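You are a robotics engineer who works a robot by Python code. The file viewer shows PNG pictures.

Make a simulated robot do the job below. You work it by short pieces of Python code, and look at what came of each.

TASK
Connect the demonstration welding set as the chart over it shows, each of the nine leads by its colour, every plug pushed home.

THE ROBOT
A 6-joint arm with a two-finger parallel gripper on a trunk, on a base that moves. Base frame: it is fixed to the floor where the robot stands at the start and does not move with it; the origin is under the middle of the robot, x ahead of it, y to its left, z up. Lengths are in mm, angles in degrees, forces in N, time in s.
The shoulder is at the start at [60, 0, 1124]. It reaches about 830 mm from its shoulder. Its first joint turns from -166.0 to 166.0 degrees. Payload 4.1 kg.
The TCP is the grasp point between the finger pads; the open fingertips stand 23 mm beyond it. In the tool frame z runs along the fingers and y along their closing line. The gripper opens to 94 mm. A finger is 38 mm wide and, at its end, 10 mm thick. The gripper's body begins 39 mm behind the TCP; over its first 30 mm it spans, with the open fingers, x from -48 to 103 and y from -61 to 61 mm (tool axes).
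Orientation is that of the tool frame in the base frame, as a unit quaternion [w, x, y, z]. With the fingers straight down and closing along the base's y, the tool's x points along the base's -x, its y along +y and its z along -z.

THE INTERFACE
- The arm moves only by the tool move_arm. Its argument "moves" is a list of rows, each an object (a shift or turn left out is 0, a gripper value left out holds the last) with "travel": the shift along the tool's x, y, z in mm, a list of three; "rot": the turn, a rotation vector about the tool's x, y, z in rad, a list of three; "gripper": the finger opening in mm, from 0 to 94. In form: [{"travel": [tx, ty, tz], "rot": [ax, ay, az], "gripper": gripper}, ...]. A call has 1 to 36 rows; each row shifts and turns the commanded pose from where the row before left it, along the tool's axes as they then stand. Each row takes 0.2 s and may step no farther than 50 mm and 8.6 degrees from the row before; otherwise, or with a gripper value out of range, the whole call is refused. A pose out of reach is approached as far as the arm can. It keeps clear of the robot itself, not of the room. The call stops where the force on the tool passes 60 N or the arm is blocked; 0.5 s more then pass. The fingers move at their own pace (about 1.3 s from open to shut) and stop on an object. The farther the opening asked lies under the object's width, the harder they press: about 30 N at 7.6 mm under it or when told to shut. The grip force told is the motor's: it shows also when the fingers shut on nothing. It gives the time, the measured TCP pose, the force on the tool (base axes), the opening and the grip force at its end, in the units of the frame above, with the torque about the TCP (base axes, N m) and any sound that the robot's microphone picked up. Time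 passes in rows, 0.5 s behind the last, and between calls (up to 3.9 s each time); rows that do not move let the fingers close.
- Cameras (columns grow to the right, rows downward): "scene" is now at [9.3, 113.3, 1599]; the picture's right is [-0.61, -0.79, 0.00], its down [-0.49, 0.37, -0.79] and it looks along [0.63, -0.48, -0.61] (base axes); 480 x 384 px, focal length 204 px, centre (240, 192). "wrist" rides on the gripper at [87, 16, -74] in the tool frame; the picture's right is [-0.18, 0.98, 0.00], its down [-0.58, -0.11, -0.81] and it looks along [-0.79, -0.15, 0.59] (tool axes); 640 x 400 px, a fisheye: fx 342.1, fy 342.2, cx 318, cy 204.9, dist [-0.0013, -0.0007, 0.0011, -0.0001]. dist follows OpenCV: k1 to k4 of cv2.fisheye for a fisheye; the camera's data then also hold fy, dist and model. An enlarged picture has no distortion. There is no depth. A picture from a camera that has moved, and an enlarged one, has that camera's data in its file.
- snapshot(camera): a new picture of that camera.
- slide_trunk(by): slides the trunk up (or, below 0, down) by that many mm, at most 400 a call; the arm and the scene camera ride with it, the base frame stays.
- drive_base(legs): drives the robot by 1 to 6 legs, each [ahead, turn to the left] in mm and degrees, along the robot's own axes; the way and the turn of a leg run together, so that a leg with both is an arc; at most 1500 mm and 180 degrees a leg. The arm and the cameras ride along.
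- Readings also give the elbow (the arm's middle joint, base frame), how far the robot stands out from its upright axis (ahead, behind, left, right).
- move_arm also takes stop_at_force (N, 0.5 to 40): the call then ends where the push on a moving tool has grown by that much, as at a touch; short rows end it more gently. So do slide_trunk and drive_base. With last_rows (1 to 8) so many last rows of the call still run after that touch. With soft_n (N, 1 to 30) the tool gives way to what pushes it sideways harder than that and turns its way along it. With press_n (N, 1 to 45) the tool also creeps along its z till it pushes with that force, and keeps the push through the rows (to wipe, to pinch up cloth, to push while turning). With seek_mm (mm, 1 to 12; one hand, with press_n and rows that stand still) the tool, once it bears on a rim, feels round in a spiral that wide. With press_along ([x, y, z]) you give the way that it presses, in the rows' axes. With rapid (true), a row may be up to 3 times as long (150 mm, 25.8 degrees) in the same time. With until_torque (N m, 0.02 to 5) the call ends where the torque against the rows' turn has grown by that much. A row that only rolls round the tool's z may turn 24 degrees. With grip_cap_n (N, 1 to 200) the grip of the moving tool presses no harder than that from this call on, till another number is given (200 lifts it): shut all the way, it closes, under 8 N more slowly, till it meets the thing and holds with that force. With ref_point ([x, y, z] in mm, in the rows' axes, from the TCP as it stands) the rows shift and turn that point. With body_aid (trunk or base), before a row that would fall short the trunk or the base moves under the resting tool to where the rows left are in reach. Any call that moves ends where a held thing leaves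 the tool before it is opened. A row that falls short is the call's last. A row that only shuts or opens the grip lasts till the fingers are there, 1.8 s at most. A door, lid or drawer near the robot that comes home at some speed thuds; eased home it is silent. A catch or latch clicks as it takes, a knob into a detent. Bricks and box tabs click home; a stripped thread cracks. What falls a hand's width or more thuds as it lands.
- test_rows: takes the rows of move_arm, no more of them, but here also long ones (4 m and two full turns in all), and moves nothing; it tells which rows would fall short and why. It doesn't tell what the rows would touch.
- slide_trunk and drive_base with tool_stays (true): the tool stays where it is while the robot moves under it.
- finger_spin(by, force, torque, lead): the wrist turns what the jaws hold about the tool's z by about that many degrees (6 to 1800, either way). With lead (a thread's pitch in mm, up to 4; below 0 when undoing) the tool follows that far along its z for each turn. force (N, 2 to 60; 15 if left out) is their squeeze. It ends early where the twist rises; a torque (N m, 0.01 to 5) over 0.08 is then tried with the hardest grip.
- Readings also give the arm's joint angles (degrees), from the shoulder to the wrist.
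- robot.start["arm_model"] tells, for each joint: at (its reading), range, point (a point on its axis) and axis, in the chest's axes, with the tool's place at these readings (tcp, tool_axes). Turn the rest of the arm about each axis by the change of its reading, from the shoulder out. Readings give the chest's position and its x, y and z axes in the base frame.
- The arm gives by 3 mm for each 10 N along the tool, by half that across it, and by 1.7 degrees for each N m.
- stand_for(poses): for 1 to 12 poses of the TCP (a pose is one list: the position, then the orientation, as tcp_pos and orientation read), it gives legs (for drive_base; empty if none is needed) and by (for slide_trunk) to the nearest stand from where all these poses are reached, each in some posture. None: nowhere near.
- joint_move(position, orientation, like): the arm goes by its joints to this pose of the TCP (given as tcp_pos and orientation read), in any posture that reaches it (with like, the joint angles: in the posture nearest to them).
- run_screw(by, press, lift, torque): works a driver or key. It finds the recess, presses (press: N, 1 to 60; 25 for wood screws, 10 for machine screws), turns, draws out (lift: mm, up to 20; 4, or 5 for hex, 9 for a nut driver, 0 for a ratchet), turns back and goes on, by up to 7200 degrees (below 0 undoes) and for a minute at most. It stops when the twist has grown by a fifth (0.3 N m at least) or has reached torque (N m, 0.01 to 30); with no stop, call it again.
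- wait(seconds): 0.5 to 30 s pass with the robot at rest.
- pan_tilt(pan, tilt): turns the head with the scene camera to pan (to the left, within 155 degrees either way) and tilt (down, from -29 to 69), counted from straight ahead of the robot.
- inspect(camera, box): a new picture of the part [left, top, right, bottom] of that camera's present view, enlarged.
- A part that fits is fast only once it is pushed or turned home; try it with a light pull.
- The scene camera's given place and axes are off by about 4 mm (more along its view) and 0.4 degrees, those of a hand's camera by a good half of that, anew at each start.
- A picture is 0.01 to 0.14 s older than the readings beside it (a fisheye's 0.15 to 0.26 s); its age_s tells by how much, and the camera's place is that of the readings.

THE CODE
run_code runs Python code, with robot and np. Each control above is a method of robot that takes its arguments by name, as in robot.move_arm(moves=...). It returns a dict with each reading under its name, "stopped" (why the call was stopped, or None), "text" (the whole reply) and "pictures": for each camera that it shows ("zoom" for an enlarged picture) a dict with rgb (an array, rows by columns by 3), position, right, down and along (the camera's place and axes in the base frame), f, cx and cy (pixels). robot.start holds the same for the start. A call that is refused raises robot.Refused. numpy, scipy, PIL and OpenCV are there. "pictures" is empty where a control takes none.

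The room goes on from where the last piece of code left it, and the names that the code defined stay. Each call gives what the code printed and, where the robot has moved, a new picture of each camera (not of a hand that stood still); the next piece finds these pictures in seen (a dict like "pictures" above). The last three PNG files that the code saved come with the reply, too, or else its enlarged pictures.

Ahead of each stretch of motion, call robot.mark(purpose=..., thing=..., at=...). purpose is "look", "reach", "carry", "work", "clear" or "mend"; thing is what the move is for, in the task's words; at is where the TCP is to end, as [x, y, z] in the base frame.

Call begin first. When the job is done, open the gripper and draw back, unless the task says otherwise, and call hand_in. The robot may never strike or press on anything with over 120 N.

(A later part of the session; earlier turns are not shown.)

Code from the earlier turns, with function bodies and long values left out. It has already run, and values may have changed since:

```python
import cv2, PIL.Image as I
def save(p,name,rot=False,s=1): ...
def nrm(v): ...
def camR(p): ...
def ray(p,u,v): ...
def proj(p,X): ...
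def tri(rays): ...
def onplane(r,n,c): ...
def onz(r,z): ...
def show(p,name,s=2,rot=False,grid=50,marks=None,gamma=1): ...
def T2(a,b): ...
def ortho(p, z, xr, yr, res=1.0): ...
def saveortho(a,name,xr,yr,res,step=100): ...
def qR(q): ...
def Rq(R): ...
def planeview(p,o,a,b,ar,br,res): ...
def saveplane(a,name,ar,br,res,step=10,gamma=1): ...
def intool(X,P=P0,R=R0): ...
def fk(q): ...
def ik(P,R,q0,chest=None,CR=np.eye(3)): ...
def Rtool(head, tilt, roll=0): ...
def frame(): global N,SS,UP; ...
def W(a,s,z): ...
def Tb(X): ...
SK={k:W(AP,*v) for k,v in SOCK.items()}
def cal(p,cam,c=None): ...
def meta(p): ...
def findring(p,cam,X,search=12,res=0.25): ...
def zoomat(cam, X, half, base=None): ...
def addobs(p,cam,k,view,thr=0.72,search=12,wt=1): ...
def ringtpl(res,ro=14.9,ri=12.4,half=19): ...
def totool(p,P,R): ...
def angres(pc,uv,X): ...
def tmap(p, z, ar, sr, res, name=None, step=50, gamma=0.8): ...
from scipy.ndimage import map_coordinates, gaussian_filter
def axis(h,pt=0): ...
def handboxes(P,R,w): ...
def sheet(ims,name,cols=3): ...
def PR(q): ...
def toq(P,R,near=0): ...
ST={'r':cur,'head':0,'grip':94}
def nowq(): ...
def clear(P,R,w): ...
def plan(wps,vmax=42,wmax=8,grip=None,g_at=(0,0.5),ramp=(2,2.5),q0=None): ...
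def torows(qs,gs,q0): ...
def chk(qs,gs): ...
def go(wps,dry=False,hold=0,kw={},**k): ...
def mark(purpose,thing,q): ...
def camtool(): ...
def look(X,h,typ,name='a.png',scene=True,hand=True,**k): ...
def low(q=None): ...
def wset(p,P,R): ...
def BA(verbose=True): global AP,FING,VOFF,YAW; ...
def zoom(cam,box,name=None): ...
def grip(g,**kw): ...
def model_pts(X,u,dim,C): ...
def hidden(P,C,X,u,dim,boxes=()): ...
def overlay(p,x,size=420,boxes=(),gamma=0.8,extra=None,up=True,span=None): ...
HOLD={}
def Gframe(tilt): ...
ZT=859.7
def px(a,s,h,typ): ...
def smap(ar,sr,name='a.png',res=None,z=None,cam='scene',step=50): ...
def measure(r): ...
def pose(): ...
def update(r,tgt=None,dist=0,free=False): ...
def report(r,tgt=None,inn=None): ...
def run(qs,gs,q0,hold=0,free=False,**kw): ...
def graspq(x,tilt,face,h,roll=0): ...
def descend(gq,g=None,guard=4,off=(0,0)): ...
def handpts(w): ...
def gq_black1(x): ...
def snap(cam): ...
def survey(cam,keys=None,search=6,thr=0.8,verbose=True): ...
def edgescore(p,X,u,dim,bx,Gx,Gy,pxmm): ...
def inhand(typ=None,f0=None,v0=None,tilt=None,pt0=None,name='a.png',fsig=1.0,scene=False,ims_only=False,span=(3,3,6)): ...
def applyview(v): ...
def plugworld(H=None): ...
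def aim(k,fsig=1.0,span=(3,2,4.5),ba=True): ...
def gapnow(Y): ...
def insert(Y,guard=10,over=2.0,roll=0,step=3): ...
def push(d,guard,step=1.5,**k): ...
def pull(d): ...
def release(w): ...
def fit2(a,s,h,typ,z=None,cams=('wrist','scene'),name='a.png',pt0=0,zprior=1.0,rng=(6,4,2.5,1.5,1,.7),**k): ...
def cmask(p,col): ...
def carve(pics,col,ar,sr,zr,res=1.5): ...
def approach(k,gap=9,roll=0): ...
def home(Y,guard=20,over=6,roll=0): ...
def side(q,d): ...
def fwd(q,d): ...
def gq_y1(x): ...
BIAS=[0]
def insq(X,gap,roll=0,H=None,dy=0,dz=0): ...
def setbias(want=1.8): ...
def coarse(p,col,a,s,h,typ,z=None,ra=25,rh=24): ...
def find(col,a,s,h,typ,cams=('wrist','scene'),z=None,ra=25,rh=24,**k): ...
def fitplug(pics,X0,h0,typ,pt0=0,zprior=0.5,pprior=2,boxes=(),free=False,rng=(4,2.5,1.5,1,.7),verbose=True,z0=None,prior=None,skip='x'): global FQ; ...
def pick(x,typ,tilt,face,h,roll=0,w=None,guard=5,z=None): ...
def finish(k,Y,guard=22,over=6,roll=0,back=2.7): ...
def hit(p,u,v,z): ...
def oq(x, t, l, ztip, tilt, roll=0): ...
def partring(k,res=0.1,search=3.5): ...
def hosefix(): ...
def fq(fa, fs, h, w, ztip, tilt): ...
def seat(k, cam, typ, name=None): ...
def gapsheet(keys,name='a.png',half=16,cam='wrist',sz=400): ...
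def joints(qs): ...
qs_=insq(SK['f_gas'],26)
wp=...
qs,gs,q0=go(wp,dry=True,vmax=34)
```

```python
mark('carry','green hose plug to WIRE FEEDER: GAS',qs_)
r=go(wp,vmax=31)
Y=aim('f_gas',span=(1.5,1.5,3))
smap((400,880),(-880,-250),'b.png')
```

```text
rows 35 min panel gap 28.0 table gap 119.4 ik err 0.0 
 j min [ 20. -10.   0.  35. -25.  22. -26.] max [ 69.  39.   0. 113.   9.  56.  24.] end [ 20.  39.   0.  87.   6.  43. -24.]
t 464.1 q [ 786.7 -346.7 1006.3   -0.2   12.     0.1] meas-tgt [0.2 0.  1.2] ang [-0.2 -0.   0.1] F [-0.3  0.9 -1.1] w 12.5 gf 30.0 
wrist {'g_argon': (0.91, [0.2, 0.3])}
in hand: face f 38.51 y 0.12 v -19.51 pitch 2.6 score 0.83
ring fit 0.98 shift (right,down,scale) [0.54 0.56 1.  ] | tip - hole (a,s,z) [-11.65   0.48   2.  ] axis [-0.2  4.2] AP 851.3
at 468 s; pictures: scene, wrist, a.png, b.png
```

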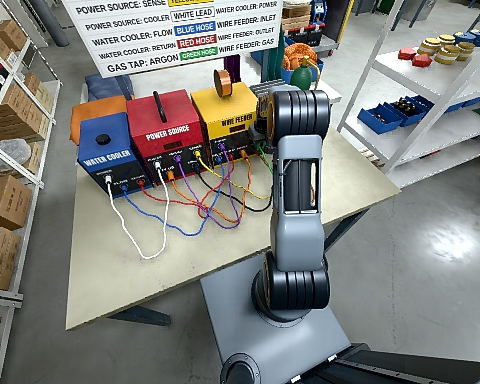

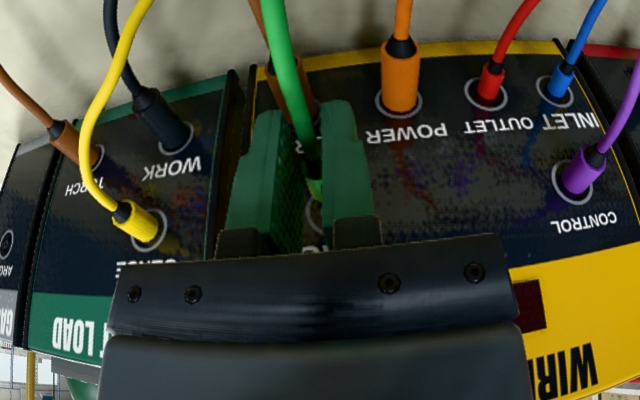

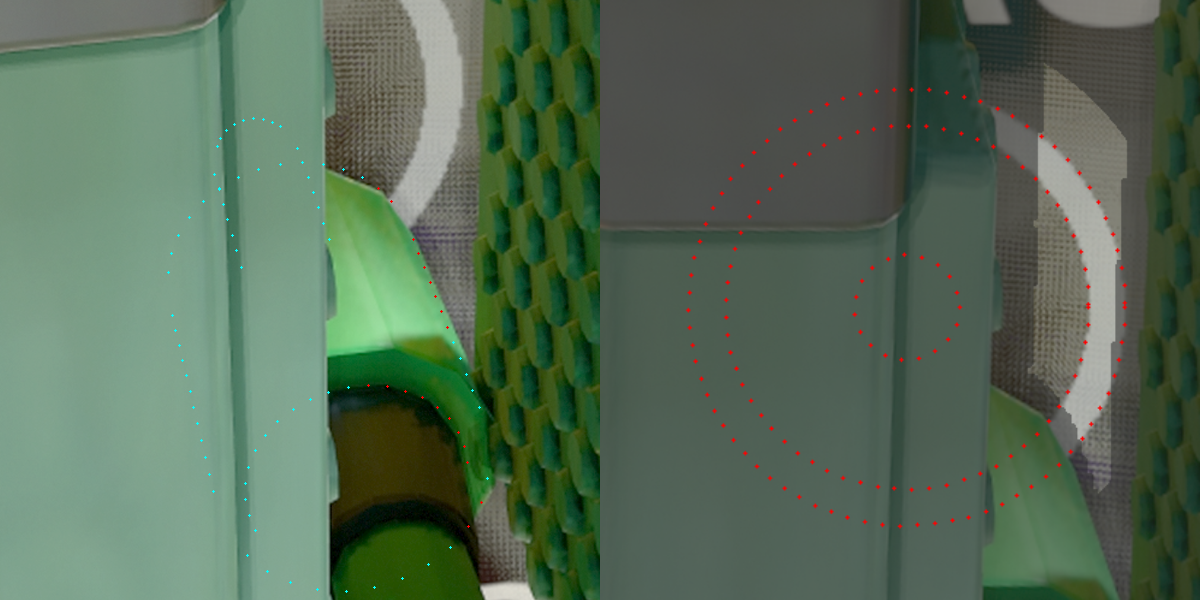

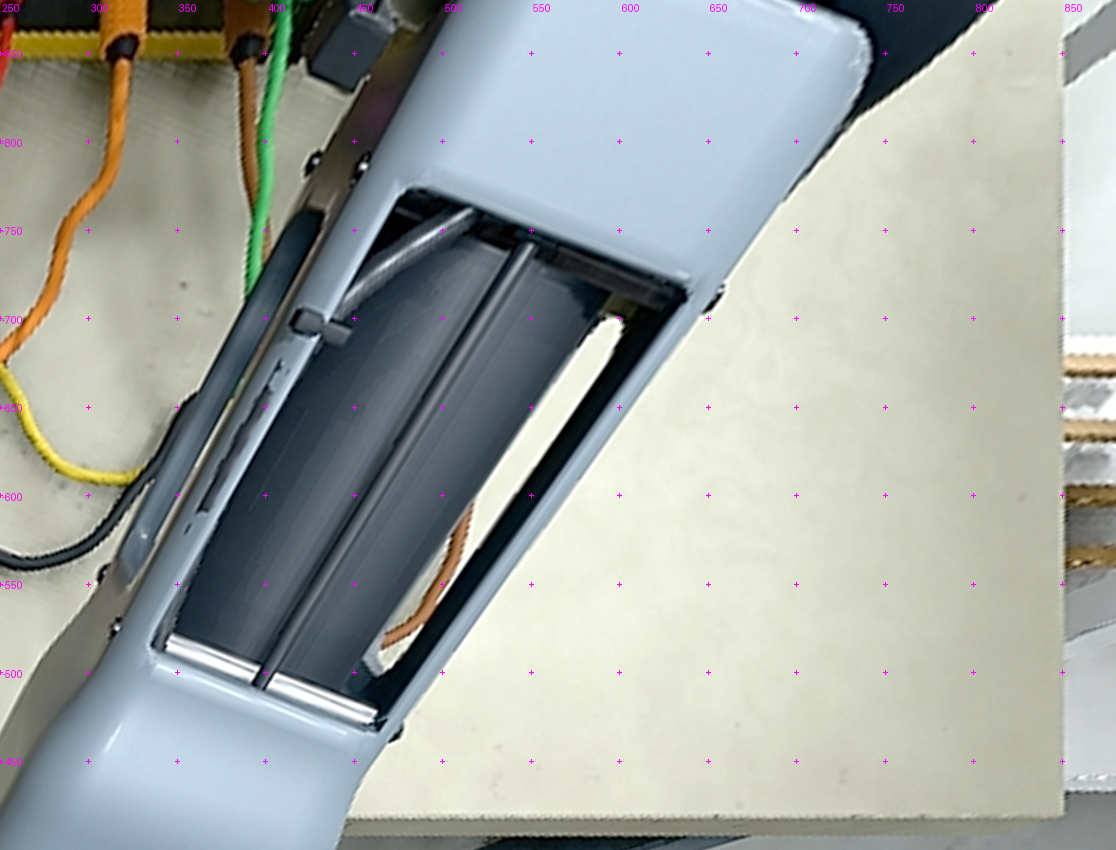

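```python
p=zoom('scene',[215,170,375,330]);show(p,'a.png',s=2,grid=0,gamma=.7)
b=cal(snap('scene'),'scene');print(Tb(b['position']).round())
for X in [(415,-350,860),(415,-450,860),(415,-250,860),(300,-350,700),(390,-350,700),(390,-450,650)]: print(X,proj(b,W(*X)).round())
```

```text
[ 213.  -29. 1572.]
(415, -350, 860) [300. 235.]
(415, -450, 860) [323. 226.]
(415, -250, 860) [276. 245.]
(300, -350, 700) [306. 276.]
(390, -350, 700) [295. 256.]
(390, -450, 650) [311. 251.]
at 468 s; pictures: a.png
```

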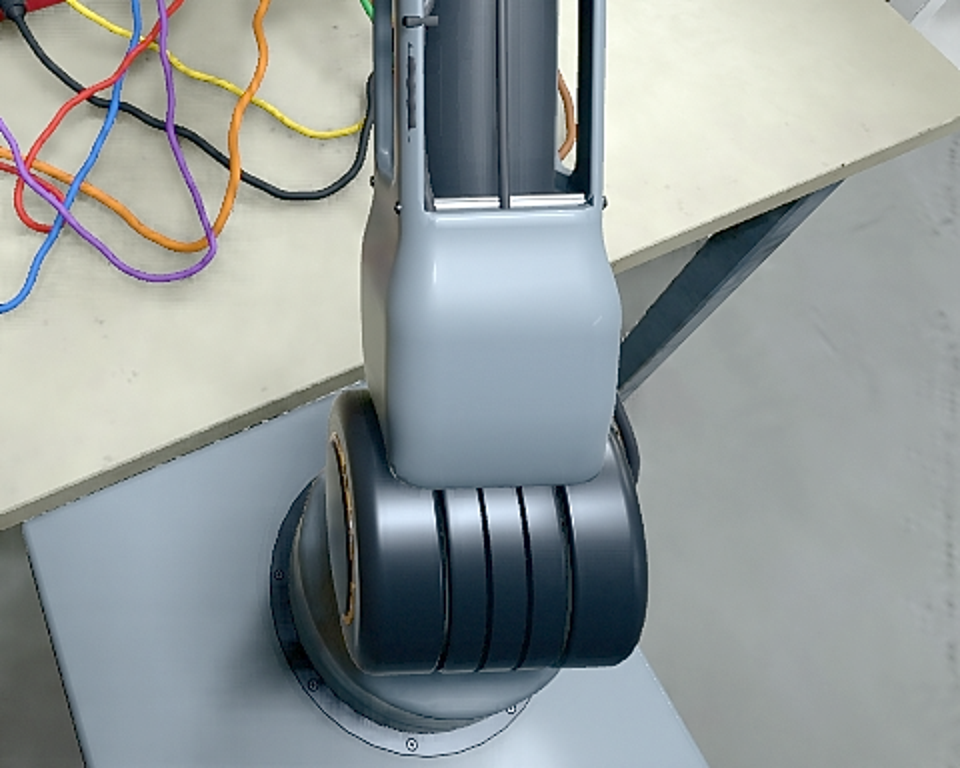

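```python
HOLD.update(f=38.2,v=-19.7,pt=1.9)
BIAS[0]=3.0
print(Tb(Y),clear(*PR(insq(Y,0)),12.4),insq(Y,0).round(1))
for b in (3,3.25,3.5,3.75,4):
    BIAS[0]=b
    if clear(*PR(insq(Y,0)),12.4)[0]>=1.7: break
print(BIAS)
mark('work','green hose plug at WIRE FEEDER: GAS',insq(Y,0))
ok=finish('f_gas',Y,guard=20,over=5.5,back=1.8);print(ok)
```

```text
[ 851.33 -347.17  986.83] (np.float64(1.268864372573944), np.float64(119.32221624471254)) [ 812.8 -347.3 1005.3    0.    11.5    0. ]
[3.5]
t 470.1 q [ 813.5 -346.9 1006.    -0.1   11.6    0.4] meas-tgt [0. 0. 0.] ang [-0.1 -0.4  0.4] F [-10.6   0.8  -0.4] w 12.5 gf 30.3 
    heard: snap
gap [-0.72 -0.44 -0.28] torque [0.03, 0.23, 0.04]
t 471.4 q [ 812.5 -346.8 1005.7   -0.3   12.     0.2] meas-tgt [0. 0. 0.] ang [-0.1  0.5 -0.1] F [ 2.6 -1.1 -0.2] w 12.5 gf 30.0 
    mean force: [1.73, -1.88, -0.44]
pull 2.0 N, moved -1.0 gap [ 0.12 -0.44 -0.22]
True
at 472 s; pictures: scene, wrist
```

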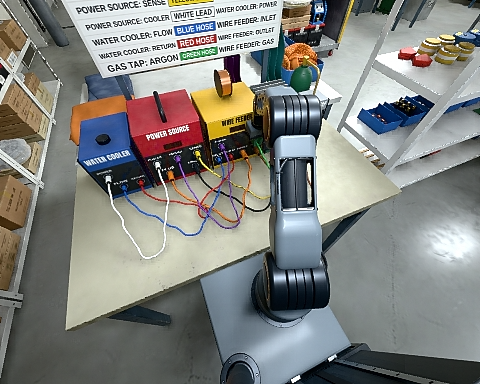

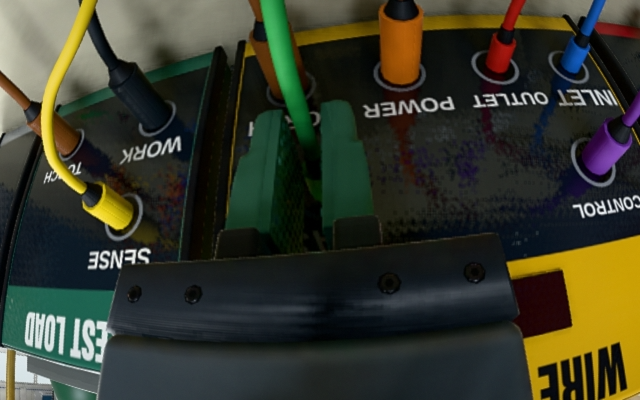

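```python
q=nowq()
mark('clear','green hose plug at GAS',q+[-12,0,45,0,0,0])
run([q+[.6,0,0,0,0,0]]*2,[26,26],q,free=True)
q0=nowq()
wp=[q0+[-10,0,42,0,0,0],[735,-360,1085,-45,8,0],[620,-385,1060,-115,5,0],[520,-395,990,-172,3,0]]
qs,gs,_=go(wp,dry=True,grip=34);J=joints(qs);print(J[-1].round())
mark('mend','green hose (its loose end lies beyond the table edge)',wp[-1])
r=go(wp,grip=34)
show(snap('wrist'),'a.png',s=2,rot=True,grid=50,gamma=.7)
```

```text
t 472.6 q [ 812.1 -347.  1006.     0.2   12.     0.1] meas-tgt [0. 0. 0.] ang [ 0.5 -0.  -0.1] F [-0.2 -0.   0.4] w 26.7 gf 0.0 
rows 25 min panel gap 4.4 table gap 106.3 ik err 0.0 
 j min [ 19.  15.   0.  80.  -7.  39. -23.] max [ 40.  41.   0. 128.   6.  55. 134.] end [ 40.  16.   0. 128.  -4.  39. 134.]
[ 40.  16.   0. 128.  -4.  39. 134.   0.]
rows 25 min panel gap 4.4 table gap 106.3 ik err 0.0 
 j min [ 19.  15.   0.  80.  -7.  39. -23.] max [ 40.  41.   0. 128.   6.  55. 134.] end [ 40.  16.   0. 128.  -4.  39. 134.]
t 478.0 q [ 519.8 -394.   989.8 -172.1    3.     0. ] meas-tgt [-0.3  1.6 -0.4] ang [-0.1 -0.   0. ] F [ 0.3 -0.4 -0.3] w 34.1 gf 0.0
at 478 s; pictures: scene, wrist, a.png
```

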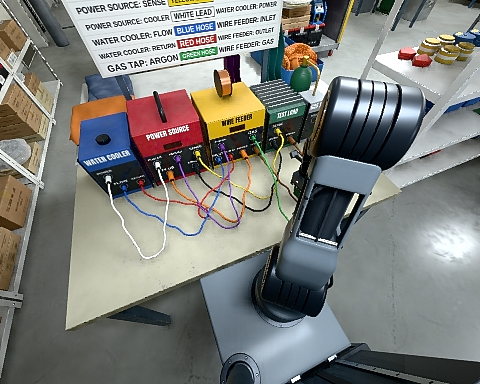

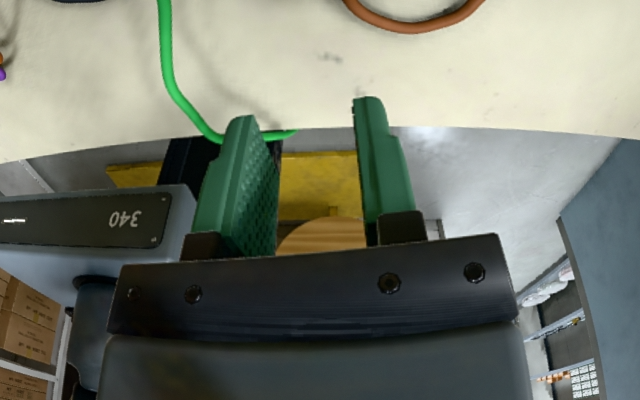

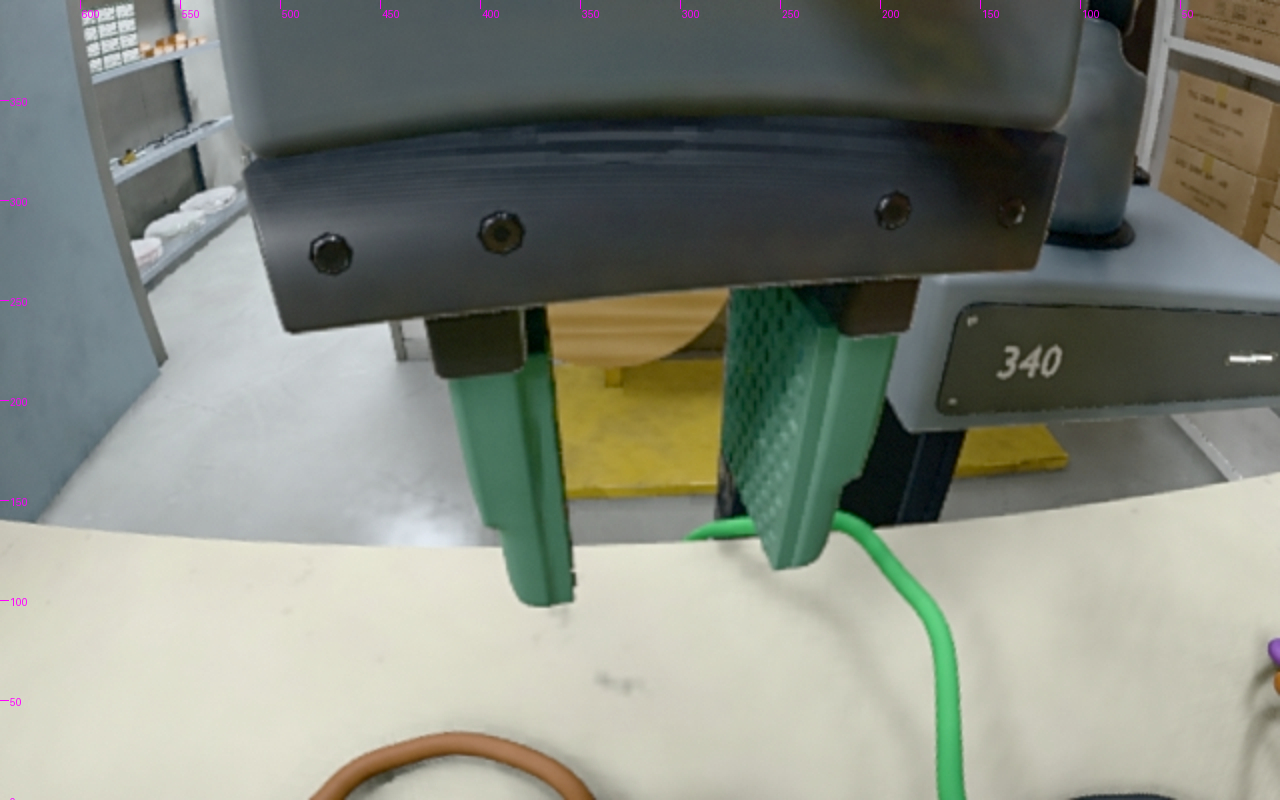

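```python
def greenpts(p,th=25):
    a=p['rgb'].astype(float);m=(a[...,1]-np.maximum(a[...,0],a[...,2])>th)&(a[...,1]>110)
    return m
pw=cal(zoom('wrist',[130,0,330,200]),'wrist');ps=cal(zoom('scene',[240,130,310,240]),'scene')
from scipy.ndimage import distance_transform_edt as edt
mw,ms=greenpts(pw,45),greenpts(ps,35)
I.fromarray(np.where(mw[...,None],[255,0,255],pw['rgb']).astype(np.uint8)).save('a.png')
I.fromarray(np.where(ms[...,None],[255,0,255],ps['rgb']).astype(np.uint8)).save('b.png')
dw,ds=edt(mw)-edt(~mw),edt(ms)-edt(~ms)
for a in range(400,640,10):
    S,Z=np.meshgrid(np.arange(-420,-280,.5),np.arange(858,940,.5));X=np.array([W(a,0,0)])+S.reshape(-1,1)*SS+Z.reshape(-1,1)*UP
    u1,u2=proj(pw,X),proj(ps,X)
    v1=map_coordinates(dw,[u1[:,1]-.5,u1[:,0]-.5],order=1,cval=-99)/pw['f']*np.linalg.norm(X-pw['position'],axis=1)
    v2=map_coordinates(ds,[u2[:,1]-.5,u2[:,0]-.5],order=1,cval=-99)/ps['f']*np.linalg.norm(X-ps['position'],axis=1)
    i=(v1+v2).argmax();print(a,S.ravel()[i],Z.ravel()[i],v1[i].round(1),v2[i].round(1))
print(Tb(pw['position']).round())
```

```text
400 -297.0 939.5 -31.6 -53.0
410 -299.0 939.5 -30.5 -42.7
420 -313.0 866.0 1.4 -62.1
430 -317.5 876.0 1.3 -47.1
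440 -321.5 885.5 1.4 -32.9
450 -323.0 894.0 1.5 -19.7
460 -322.5 900.0 1.9 -7.5
470 -322.0 904.0 2.2 2.1
480 -320.0 905.0 2.5 2.0
490 -319.0 906.5 3.0 2.7
500 -316.0 907.5 3.5 2.7
510 -315.0 909.0 3.4 2.8
520 -316.0 910.0 3.6 3.1
530 -318.5 910.0 3.9 2.8
540 -322.0 911.0 3.9 3.3
550 -325.5 912.0 3.9 2.6
560 -329.0 913.0 3.7 3.2
570 -332.0 917.5 3.6 1.7
580 -328.0 939.0 -17.1 3.3
590 -333.5 938.0 -16.6 3.2
600 -338.5 932.5 -16.8 3.2
610 -340.0 939.5 -15.9 2.4
620 -347.0 930.5 -16.5 3.4
630 -348.5 939.5 -15.5 3.2
[ 615. -400. 1059.]
at 478 s; pictures: a.png, b.png
```

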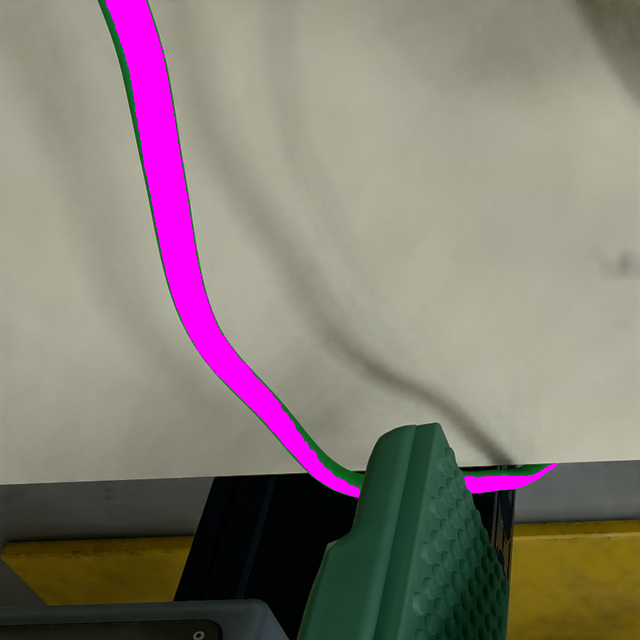

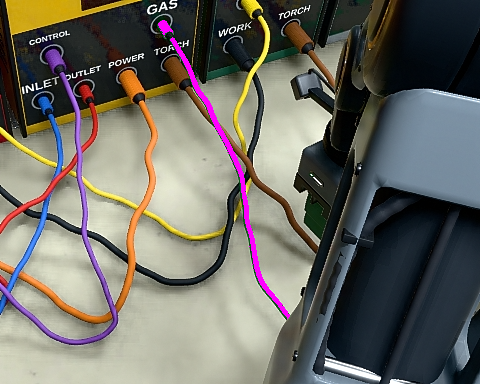

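```python
b=cal(snap('scene'),'scene')
print('platform left front',np.round(hit(b,200.5,279,963),0))
w=cal(snap('wrist'),'wrist');PW1=pw
for uv in [(192,257),(185,190)]:
    for z in (963,900): print(uv,z,np.round(hit(w,*uv,z),0))
# centre line of the hose in the wrist zoom, at assumed heights
cl=[(150,120),(172,250),(195,330),(240,385),(285,440),(320,478),(355,488),(480,485),(530,477)]
for uv in cl: print(uv,[np.round(hit(pw,*uv,z),0).tolist() for z in (910,900,885)])
for t in ([445,-345,905,-135,0,0],[460,-330,910,-145,0,0],[480,-320,914,-165,0,0]):
    qs,gs,_=plan([t]);P,R=PR(t);Q=np.array([Tb(v) for v in P+handpts(34)@R.T]);print(t,joints(qs)[-1].round(),Q[Q[:,0].argmin()].round(),robot.test_rows(moves=torows(qs,gs,nowq()))['text'][:200])
```

```text
platform left front [380.  26. 963.]
(192, 257) 963 [ 411. -308.  963.]
(192, 257) 900 [ 278. -249.  900.]
(185, 190) 963 [ 485. -332.  963.]
(185, 190) 900 [ 401. -287.  900.]
(150, 120) [[551.0, -324.0, 910.0], [547.0, -319.0, 900.0], [541.0, -312.0, 885.0]]
(172, 250) [[529.0, -317.0, 910.0], [524.0, -312.0, 900.0], [515.0, -303.0, 885.0]]
(195, 330) [[512.0, -314.0, 910.0], [505.0, -308.0, 900.0], [495.0, -299.0, 885.0]]
(240, 385) [[498.0, -317.0, 910.0], [491.0, -312.0, 900.0], [479.0, -303.0, 885.0]]
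(285, 440) [[482.0, -321.0, 910.0], [474.0, -316.0, 900.0], [460.0, -308.0, 885.0]]
(320, 478) [[470.0, -326.0, 910.0], [460.0, -321.0, 900.0], [446.0, -313.0, 885.0]]
(355, 488) [[466.0, -333.0, 910.0], [456.0, -329.0, 900.0], [441.0, -322.0, 885.0]]
(480, 485) [[465.0, -364.0, 910.0], [455.0, -362.0, 900.0], [440.0, -358.0, 885.0]]
(530, 477) [[467.0, -377.0, 910.0], [458.0, -375.0, 900.0], [443.0, -373.0, 885.0]]
[445, -345, 905, -135, 0, 0] [ 44.  21.   0. 146.  -0.  13.  90.   0.] [ 391. -329.  993.] every row is in reach
[460, -330, 910, -145, 0, 0] [ 40.  20.   0. 146.  -0.  14. 105.   0.] [ 409. -305.  998.] every row is in reach
[480, -320, 914, -165, 0, 0] [ 35.  20.   0. 145.  -0.  16. 130.   0.] [ 430. -318.  963.] every row is in reach
at 478 s; pictures: scene, wrist
```

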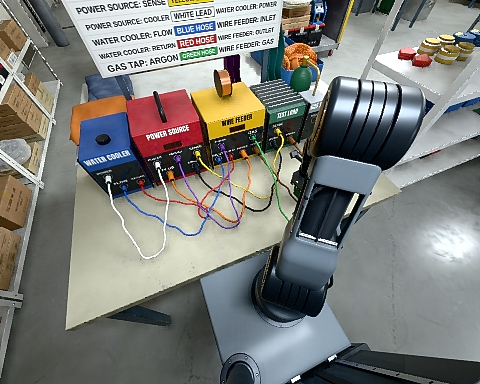

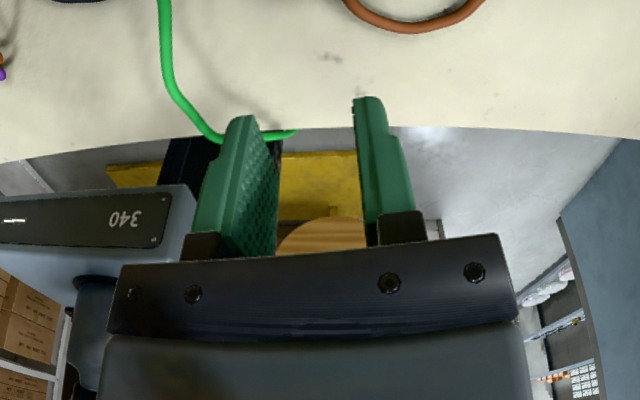

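```python
G0=np.array([496,-317,915,-170,0,0.])
mark('mend','green hose (fetch its loose end back onto the table)',G0)
r=go([[503,-335,965,-171,1,0],G0+[0,0,28,0,0,0],G0],vmax=25)
show(snap('wrist'),'a.png',s=2,rot=True,grid=50,gamma=.7)
```

```text
rows 7 min panel gap 223.2 table gap 32.3 ik err 0.0 
 j min [ 33.  12.   0. 129.  -3.  17. 135.] max [ 40.  21.   0. 143.  -0.  38. 137.] end [ 33.  21.   0. 142.  -0.  17. 137.]
t 480.0 q [ 495.9 -317.3  915.3 -170.1    0.1    0. ] meas-tgt [-0.3 -0.6  0.7] ang [-0.1  0.1  0. ] F [-0.6 -0.3 -0.7] w 34.1 gf 0.0
at 480 s; pictures: scene, wrist, a.png
```

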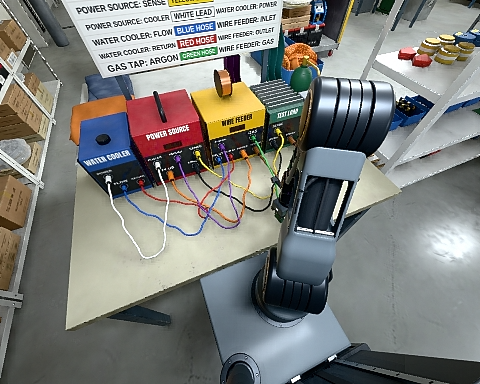

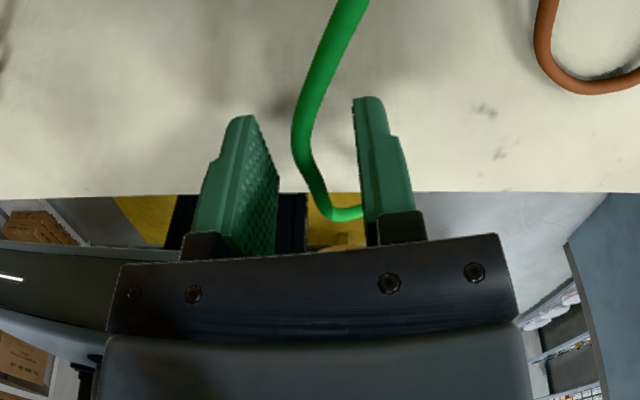

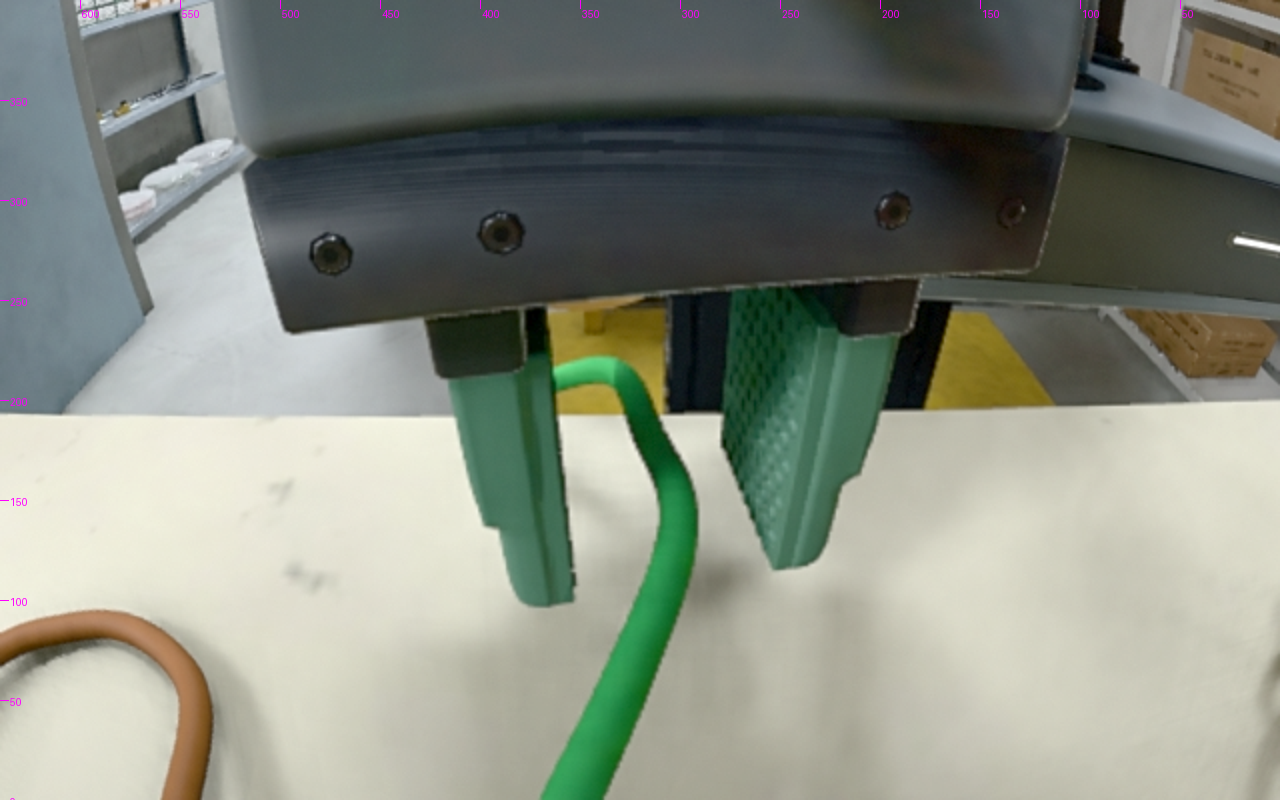

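```python
r=grip(0)
assert 3<r['width']<9
wp=[[512,-330,995,-165,2,0],[550,-400,1095,-140,5,0],[592,-478,1150,-112,8,0]]
r=go(wp,vmax=26)
show(snap('wrist'),'a.png',s=2,rot=True,grid=50,gamma=.7)
p=zoom('scene',[230,90,400,260]);show(p,'b.png',s=2,grid=0,gamma=.75)
```

```text
t 481.1 q [ 495.9 -317.3  915.3 -170.1    0.1    0. ]  F [ 0.8 -0.1 -0.6] w 5.8 gf 30.1 
    mean force: [0.07, 0.19, 0.1]
rows 15 min panel gap 198.1 table gap 39.8 ik err 0.0 
 j min [32.  5.  0. 96. -8. 19. 75.] max [ 40.  19.   0. 142.  -0.  66. 138.] end [40. 15.  0. 96. -8. 66. 75.]
t 484.6 q [ 591.7 -477.6 1150.3 -112.     8.    -0. ] meas-tgt [-0.5  0.7  0.5] ang [-0.  0. -0.] F [ 0.5 -0.8 -0.3] w 5.8 gf 30.2
at 485 s; pictures: scene, wrist, a.png, b.png
```

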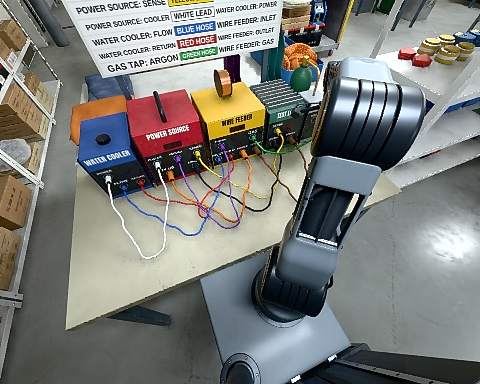

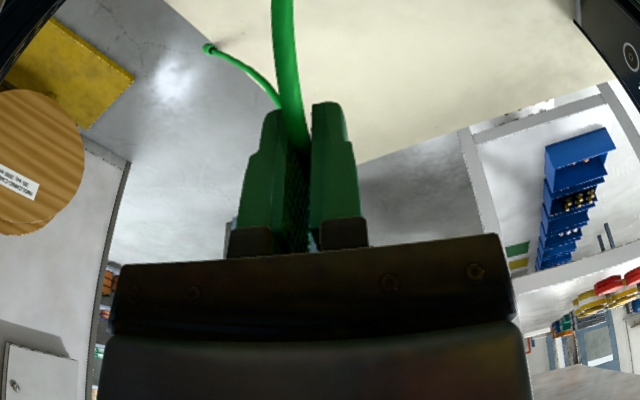

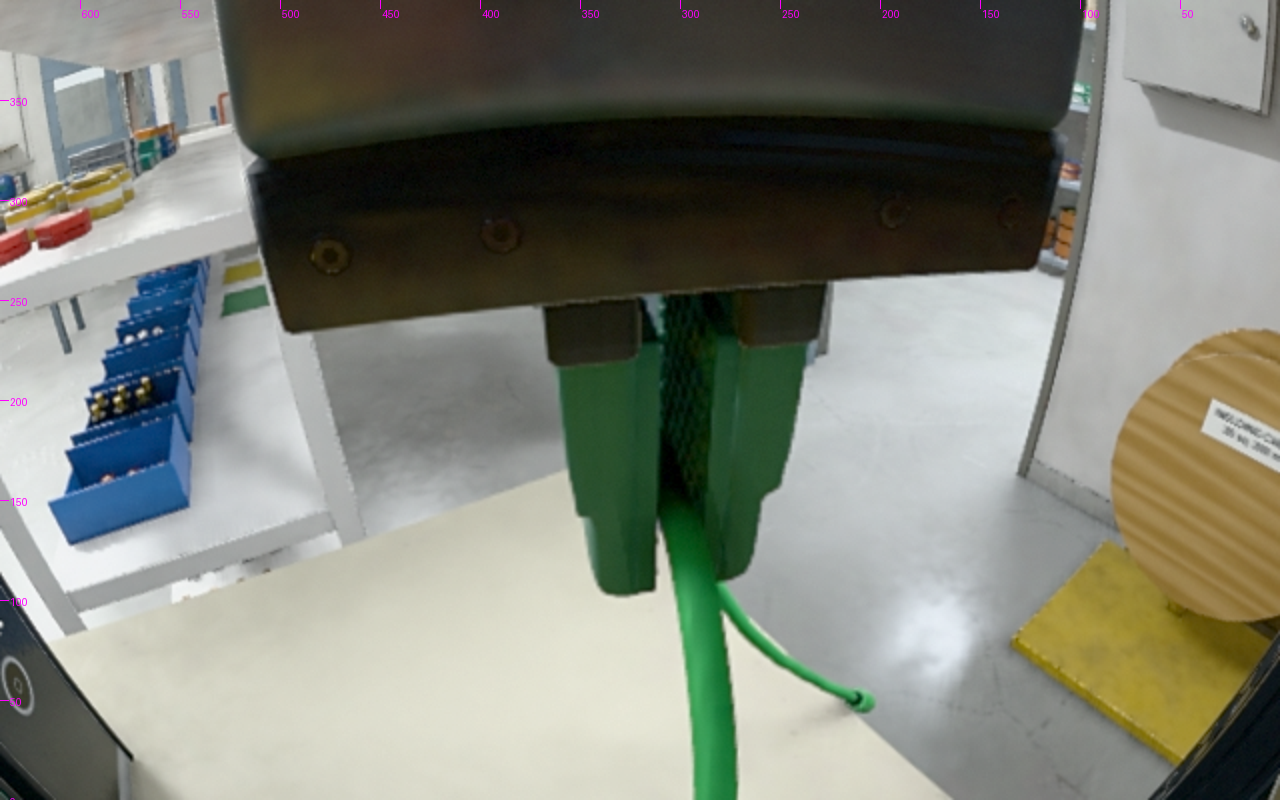

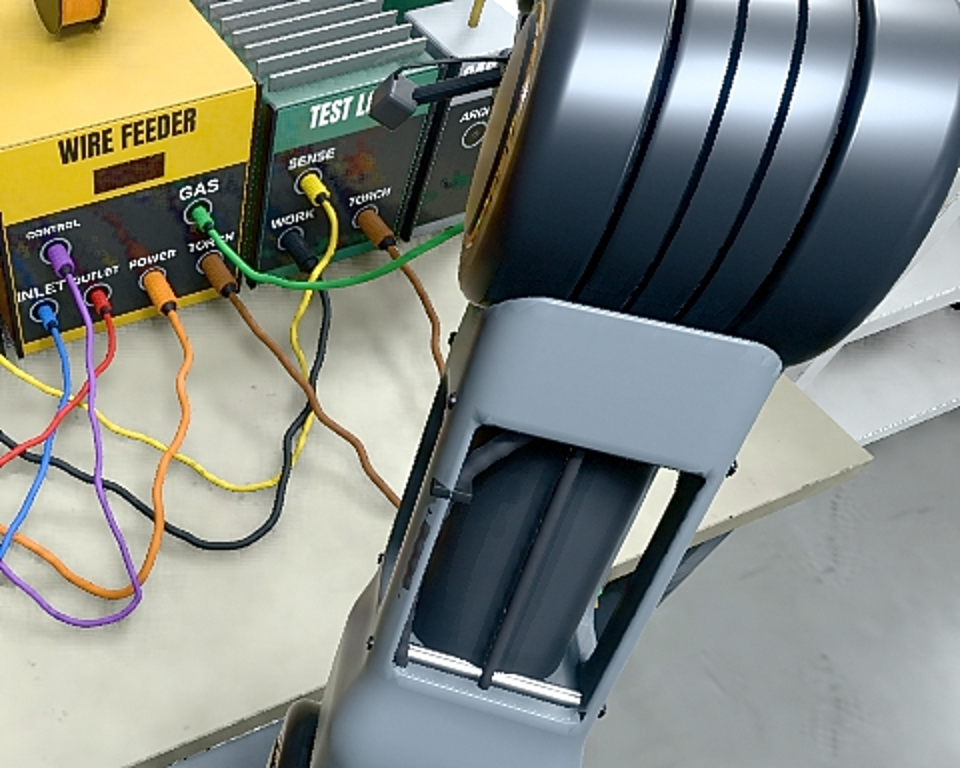

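```python
p=cal(zoom('wrist',[170,10,270,110]),'wrist');show(p,'a.png',s=1.4,grid=0,rot=True,gamma=.8)
w=cal(snap('wrist'),'wrist')
for z in (880,865,850,830): print(z,np.round(hit(w,207,48,z),0))
print([np.round(hit(w,u,v,ZT),0) for u,v in [(165,0),(215,47),(245,75)]])
p=zoom('scene',[310,205,360,255]);show(p,'b.png',s=2,grid=0,gamma=.75)
```

```text
880 [ 419. -541.  880.]
865 [ 408. -548.  865.]
850 [ 398. -555.  850.]
830 [ 384. -563.  830.]
[array([ 412., -489.,  860.]), array([ 413., -554.,  860.]), array([ 414., -603.,  860.])]
at 485 s; pictures: a.png, b.png
```

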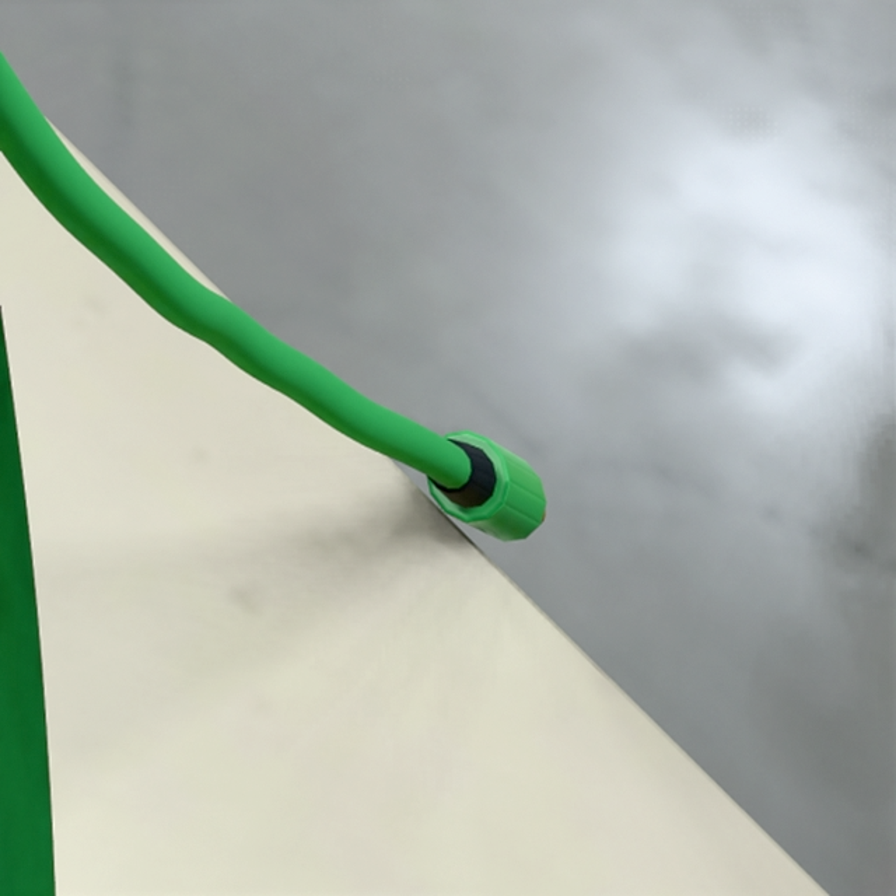

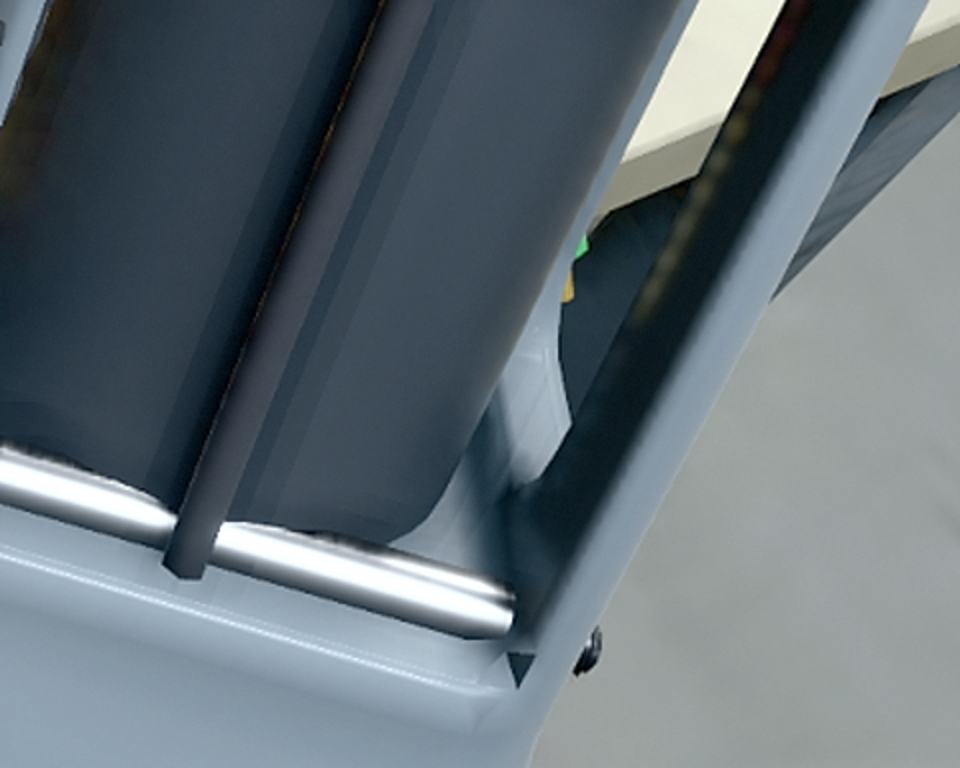

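```python
wp=[[606,-500,1178,-100,18,0],[635,-527,1182,-75,25,0]]
mark('mend','green hose (fetch its loose end back onto the table)',wp[-1])
r=go(wp,vmax=14,kw=dict(stop_at_force=4))
show(snap('wrist'),'a.png',s=2,rot=True,grid=50,gamma=.7)
```

```text
rows 9 min panel gap 234.4 table gap 268.0 ik err 0.0 
 j min [ 38.  15.   0.  92. -20.  53.  44.] max [40. 17.  0. 96. -9. 67. 75.] end [ 39.  17.   0.  92. -18.  53.  44.]
t 488.4 q [ 635.1 -526.6 1181.8  -75.1   25.     0. ] meas-tgt [ 0.4  1.1 -0.6] ang [-0.1  0.   0. ] F [ 1.4 -0.1 -0.8] w 5.8 gf 29.5
at 489 s; pictures: scene, wrist, a.png
```

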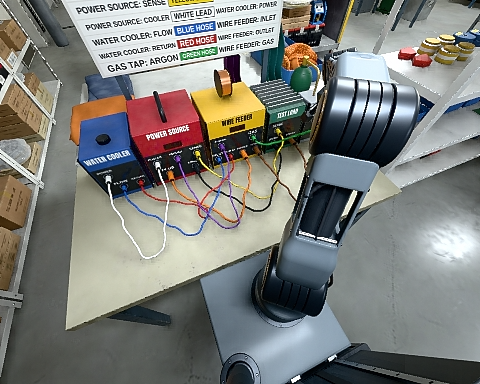

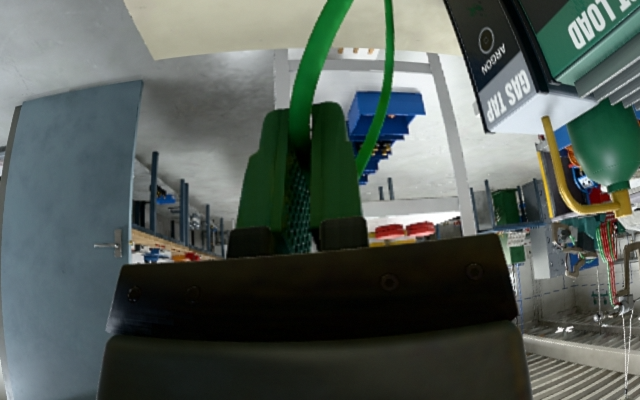

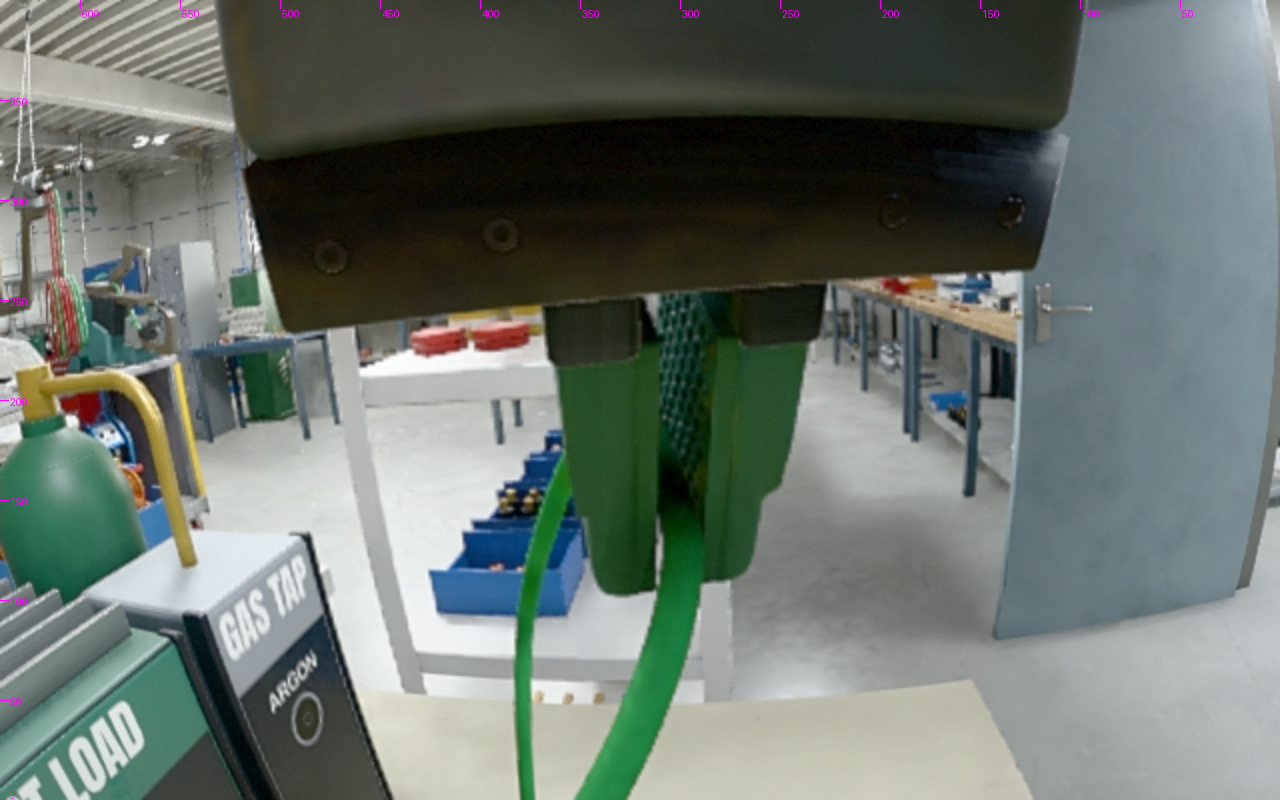

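```python
p=cal(zoom('wrist',[330,0,430,190]),'wrist');show(p,'a.png',s=1.2,grid=50,gamma=.8)
a=p['rgb'].astype(float);g=a[...,1]-np.maximum(a[...,0],a[...,2])
print(a.shape,p['f'])
for v in range(20,a.shape[0]-20,50):
    m=g[v]>14;idx=np.where(m)[0]
    if not len(idx): continue
    runs=np.split(idx,np.where(np.diff(idx)>1)[0]+1)
    for rr in runs:
        if 14<len(rr)<60:
            u=rr.mean()+.5;d=p['along']+(u-p['cx'])/p['f']*p['right']+(v-p['cy'])/p['f']*p['down']
            print(v,round(u),len(rr),Tb(p['position']+d*p['f']*7.2/len(rr)).round())
p=zoom('scene',[270,110,380,220]);show(p,'b.png',s=2,grid=0,gamma=.75)
```

```text
(640, 640, 3) 955.7
20 368 29 [ 721. -604. 1008.]
70 366 29 [ 720. -606. 1020.]
120 366 29 [ 719. -609. 1032.]
170 362 30 [ 714. -605. 1050.]
220 357 30 [ 713. -608. 1061.]
270 351 30 [ 711. -610. 1073.]
320 342 30 [ 708. -613. 1084.]
370 329 30 [ 704. -616. 1096.]
420 313 32 [ 695. -606. 1114.]
470 292 35 [ 684. -592. 1132.]
520 18 36 [ 627. -594. 1140.]
520 269 40 [ 672. -572. 1150.]
570 22 43 [ 627. -566. 1160.]
at 489 s; pictures: a.png, b.png
```

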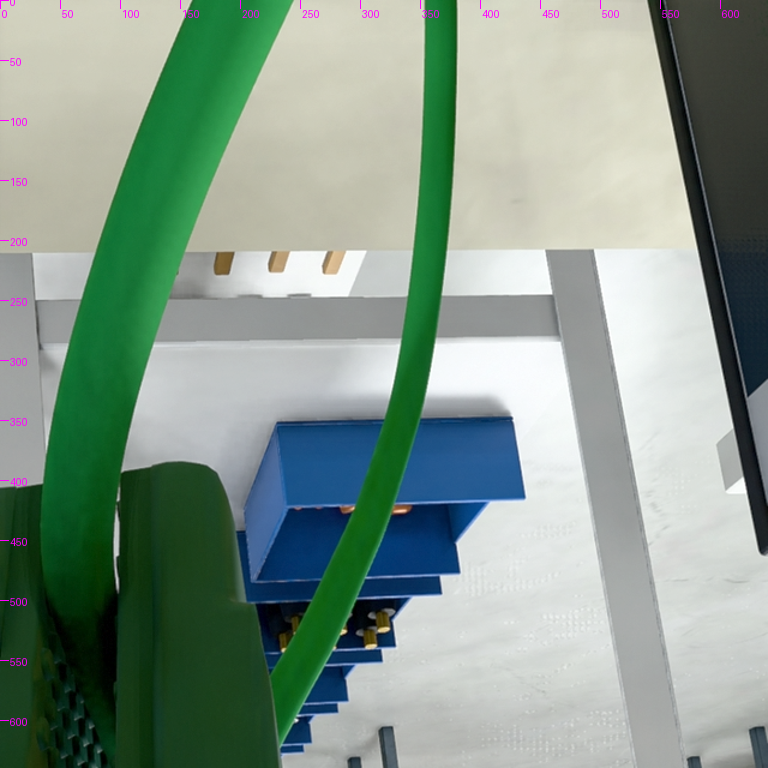

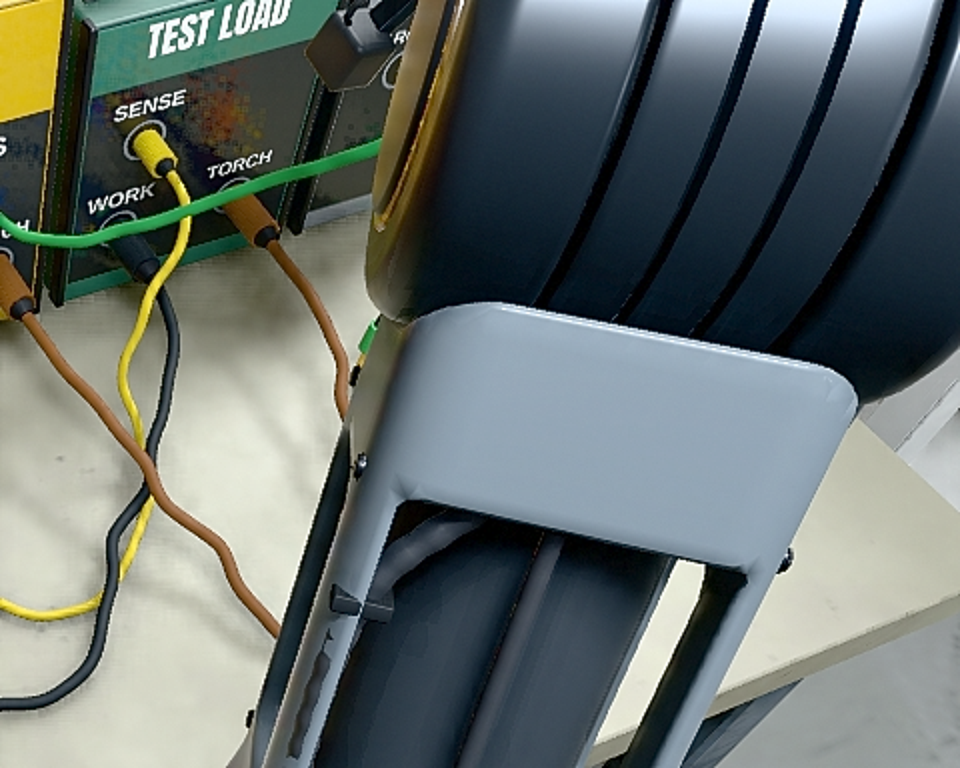

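```python
b=cal(snap('scene'),'scene')
for z in (860,880,900,920): print(z,np.round(hit(b,311.2,152.2,z),0))
for f in [(660,-725,-50),(705,-715,-30),(680,-690,-20),(620,-750,-70),(720,-650,0)]:
    xx=px(f[0],f[1],f[2],'hose');gq=graspq(xx,10.4,37.4,8.0);qs,_,_=plan([gq]);print(f,joints(qs)[-1].round())
```

```text
860 [ 773. -637.  860.]
880 [ 757. -619.  880.]
900 [ 741. -602.  900.]
920 [ 726. -585.  920.]
(660, -725, -50) [55. 70.  0. 50.  1. 50. -6.  0.]
(705, -715, -30) [ 53.  79.   0.  32.   5.  59. -26.   0.]
(680, -690, -20) [ 55.  69.   0.  52.   8.  51. -39.   0.]
(620, -750, -70) [57. 70.  0. 50. -3. 50. 14.  0.]
(720, -650, 0) [ 51.  71.   0.  48.  10.  55. -57.   0.]
at 489 s; pictures: none, as the robot has not moved
```

```python
wp=[[629,-535,1175,-110,25,0],[603,-508,1135,-114,20,0],[556,-461,1045,-121,10,0],[529,-429,955,-129,3,0],[523,-421,912,-133,0,0]]
mark('mend','green hose (lay its loose end on the table)',wp[-1])
r=go(wp,vmax=22,wmax=5.5)
show(snap('wrist'),'a.png',s=2,rot=True,grid=50,gamma=.7)
smap((400,880),(-880,-250),'b.png')
```

```text
rows 23 min panel gap 182.7 table gap 29.3 ik err 0.0 
 j min [ 37.  17.   0.  83. -26.  26.  46.] max [ 44.  30.   0. 125.  -0.  67.  90.] end [ 44.  30.   0. 125.  -0.  26.  88.]
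t 494.0 q [ 522.5 -420.7  911.9 -133.     0.     0. ] meas-tgt [-1.1  0.7 -0.2] ang [-0.  0.  0.] F [0.3 0.3 0.1] w 5.8 gf 29.8
at 494 s; pictures: scene, wrist, a.png, b.png
```

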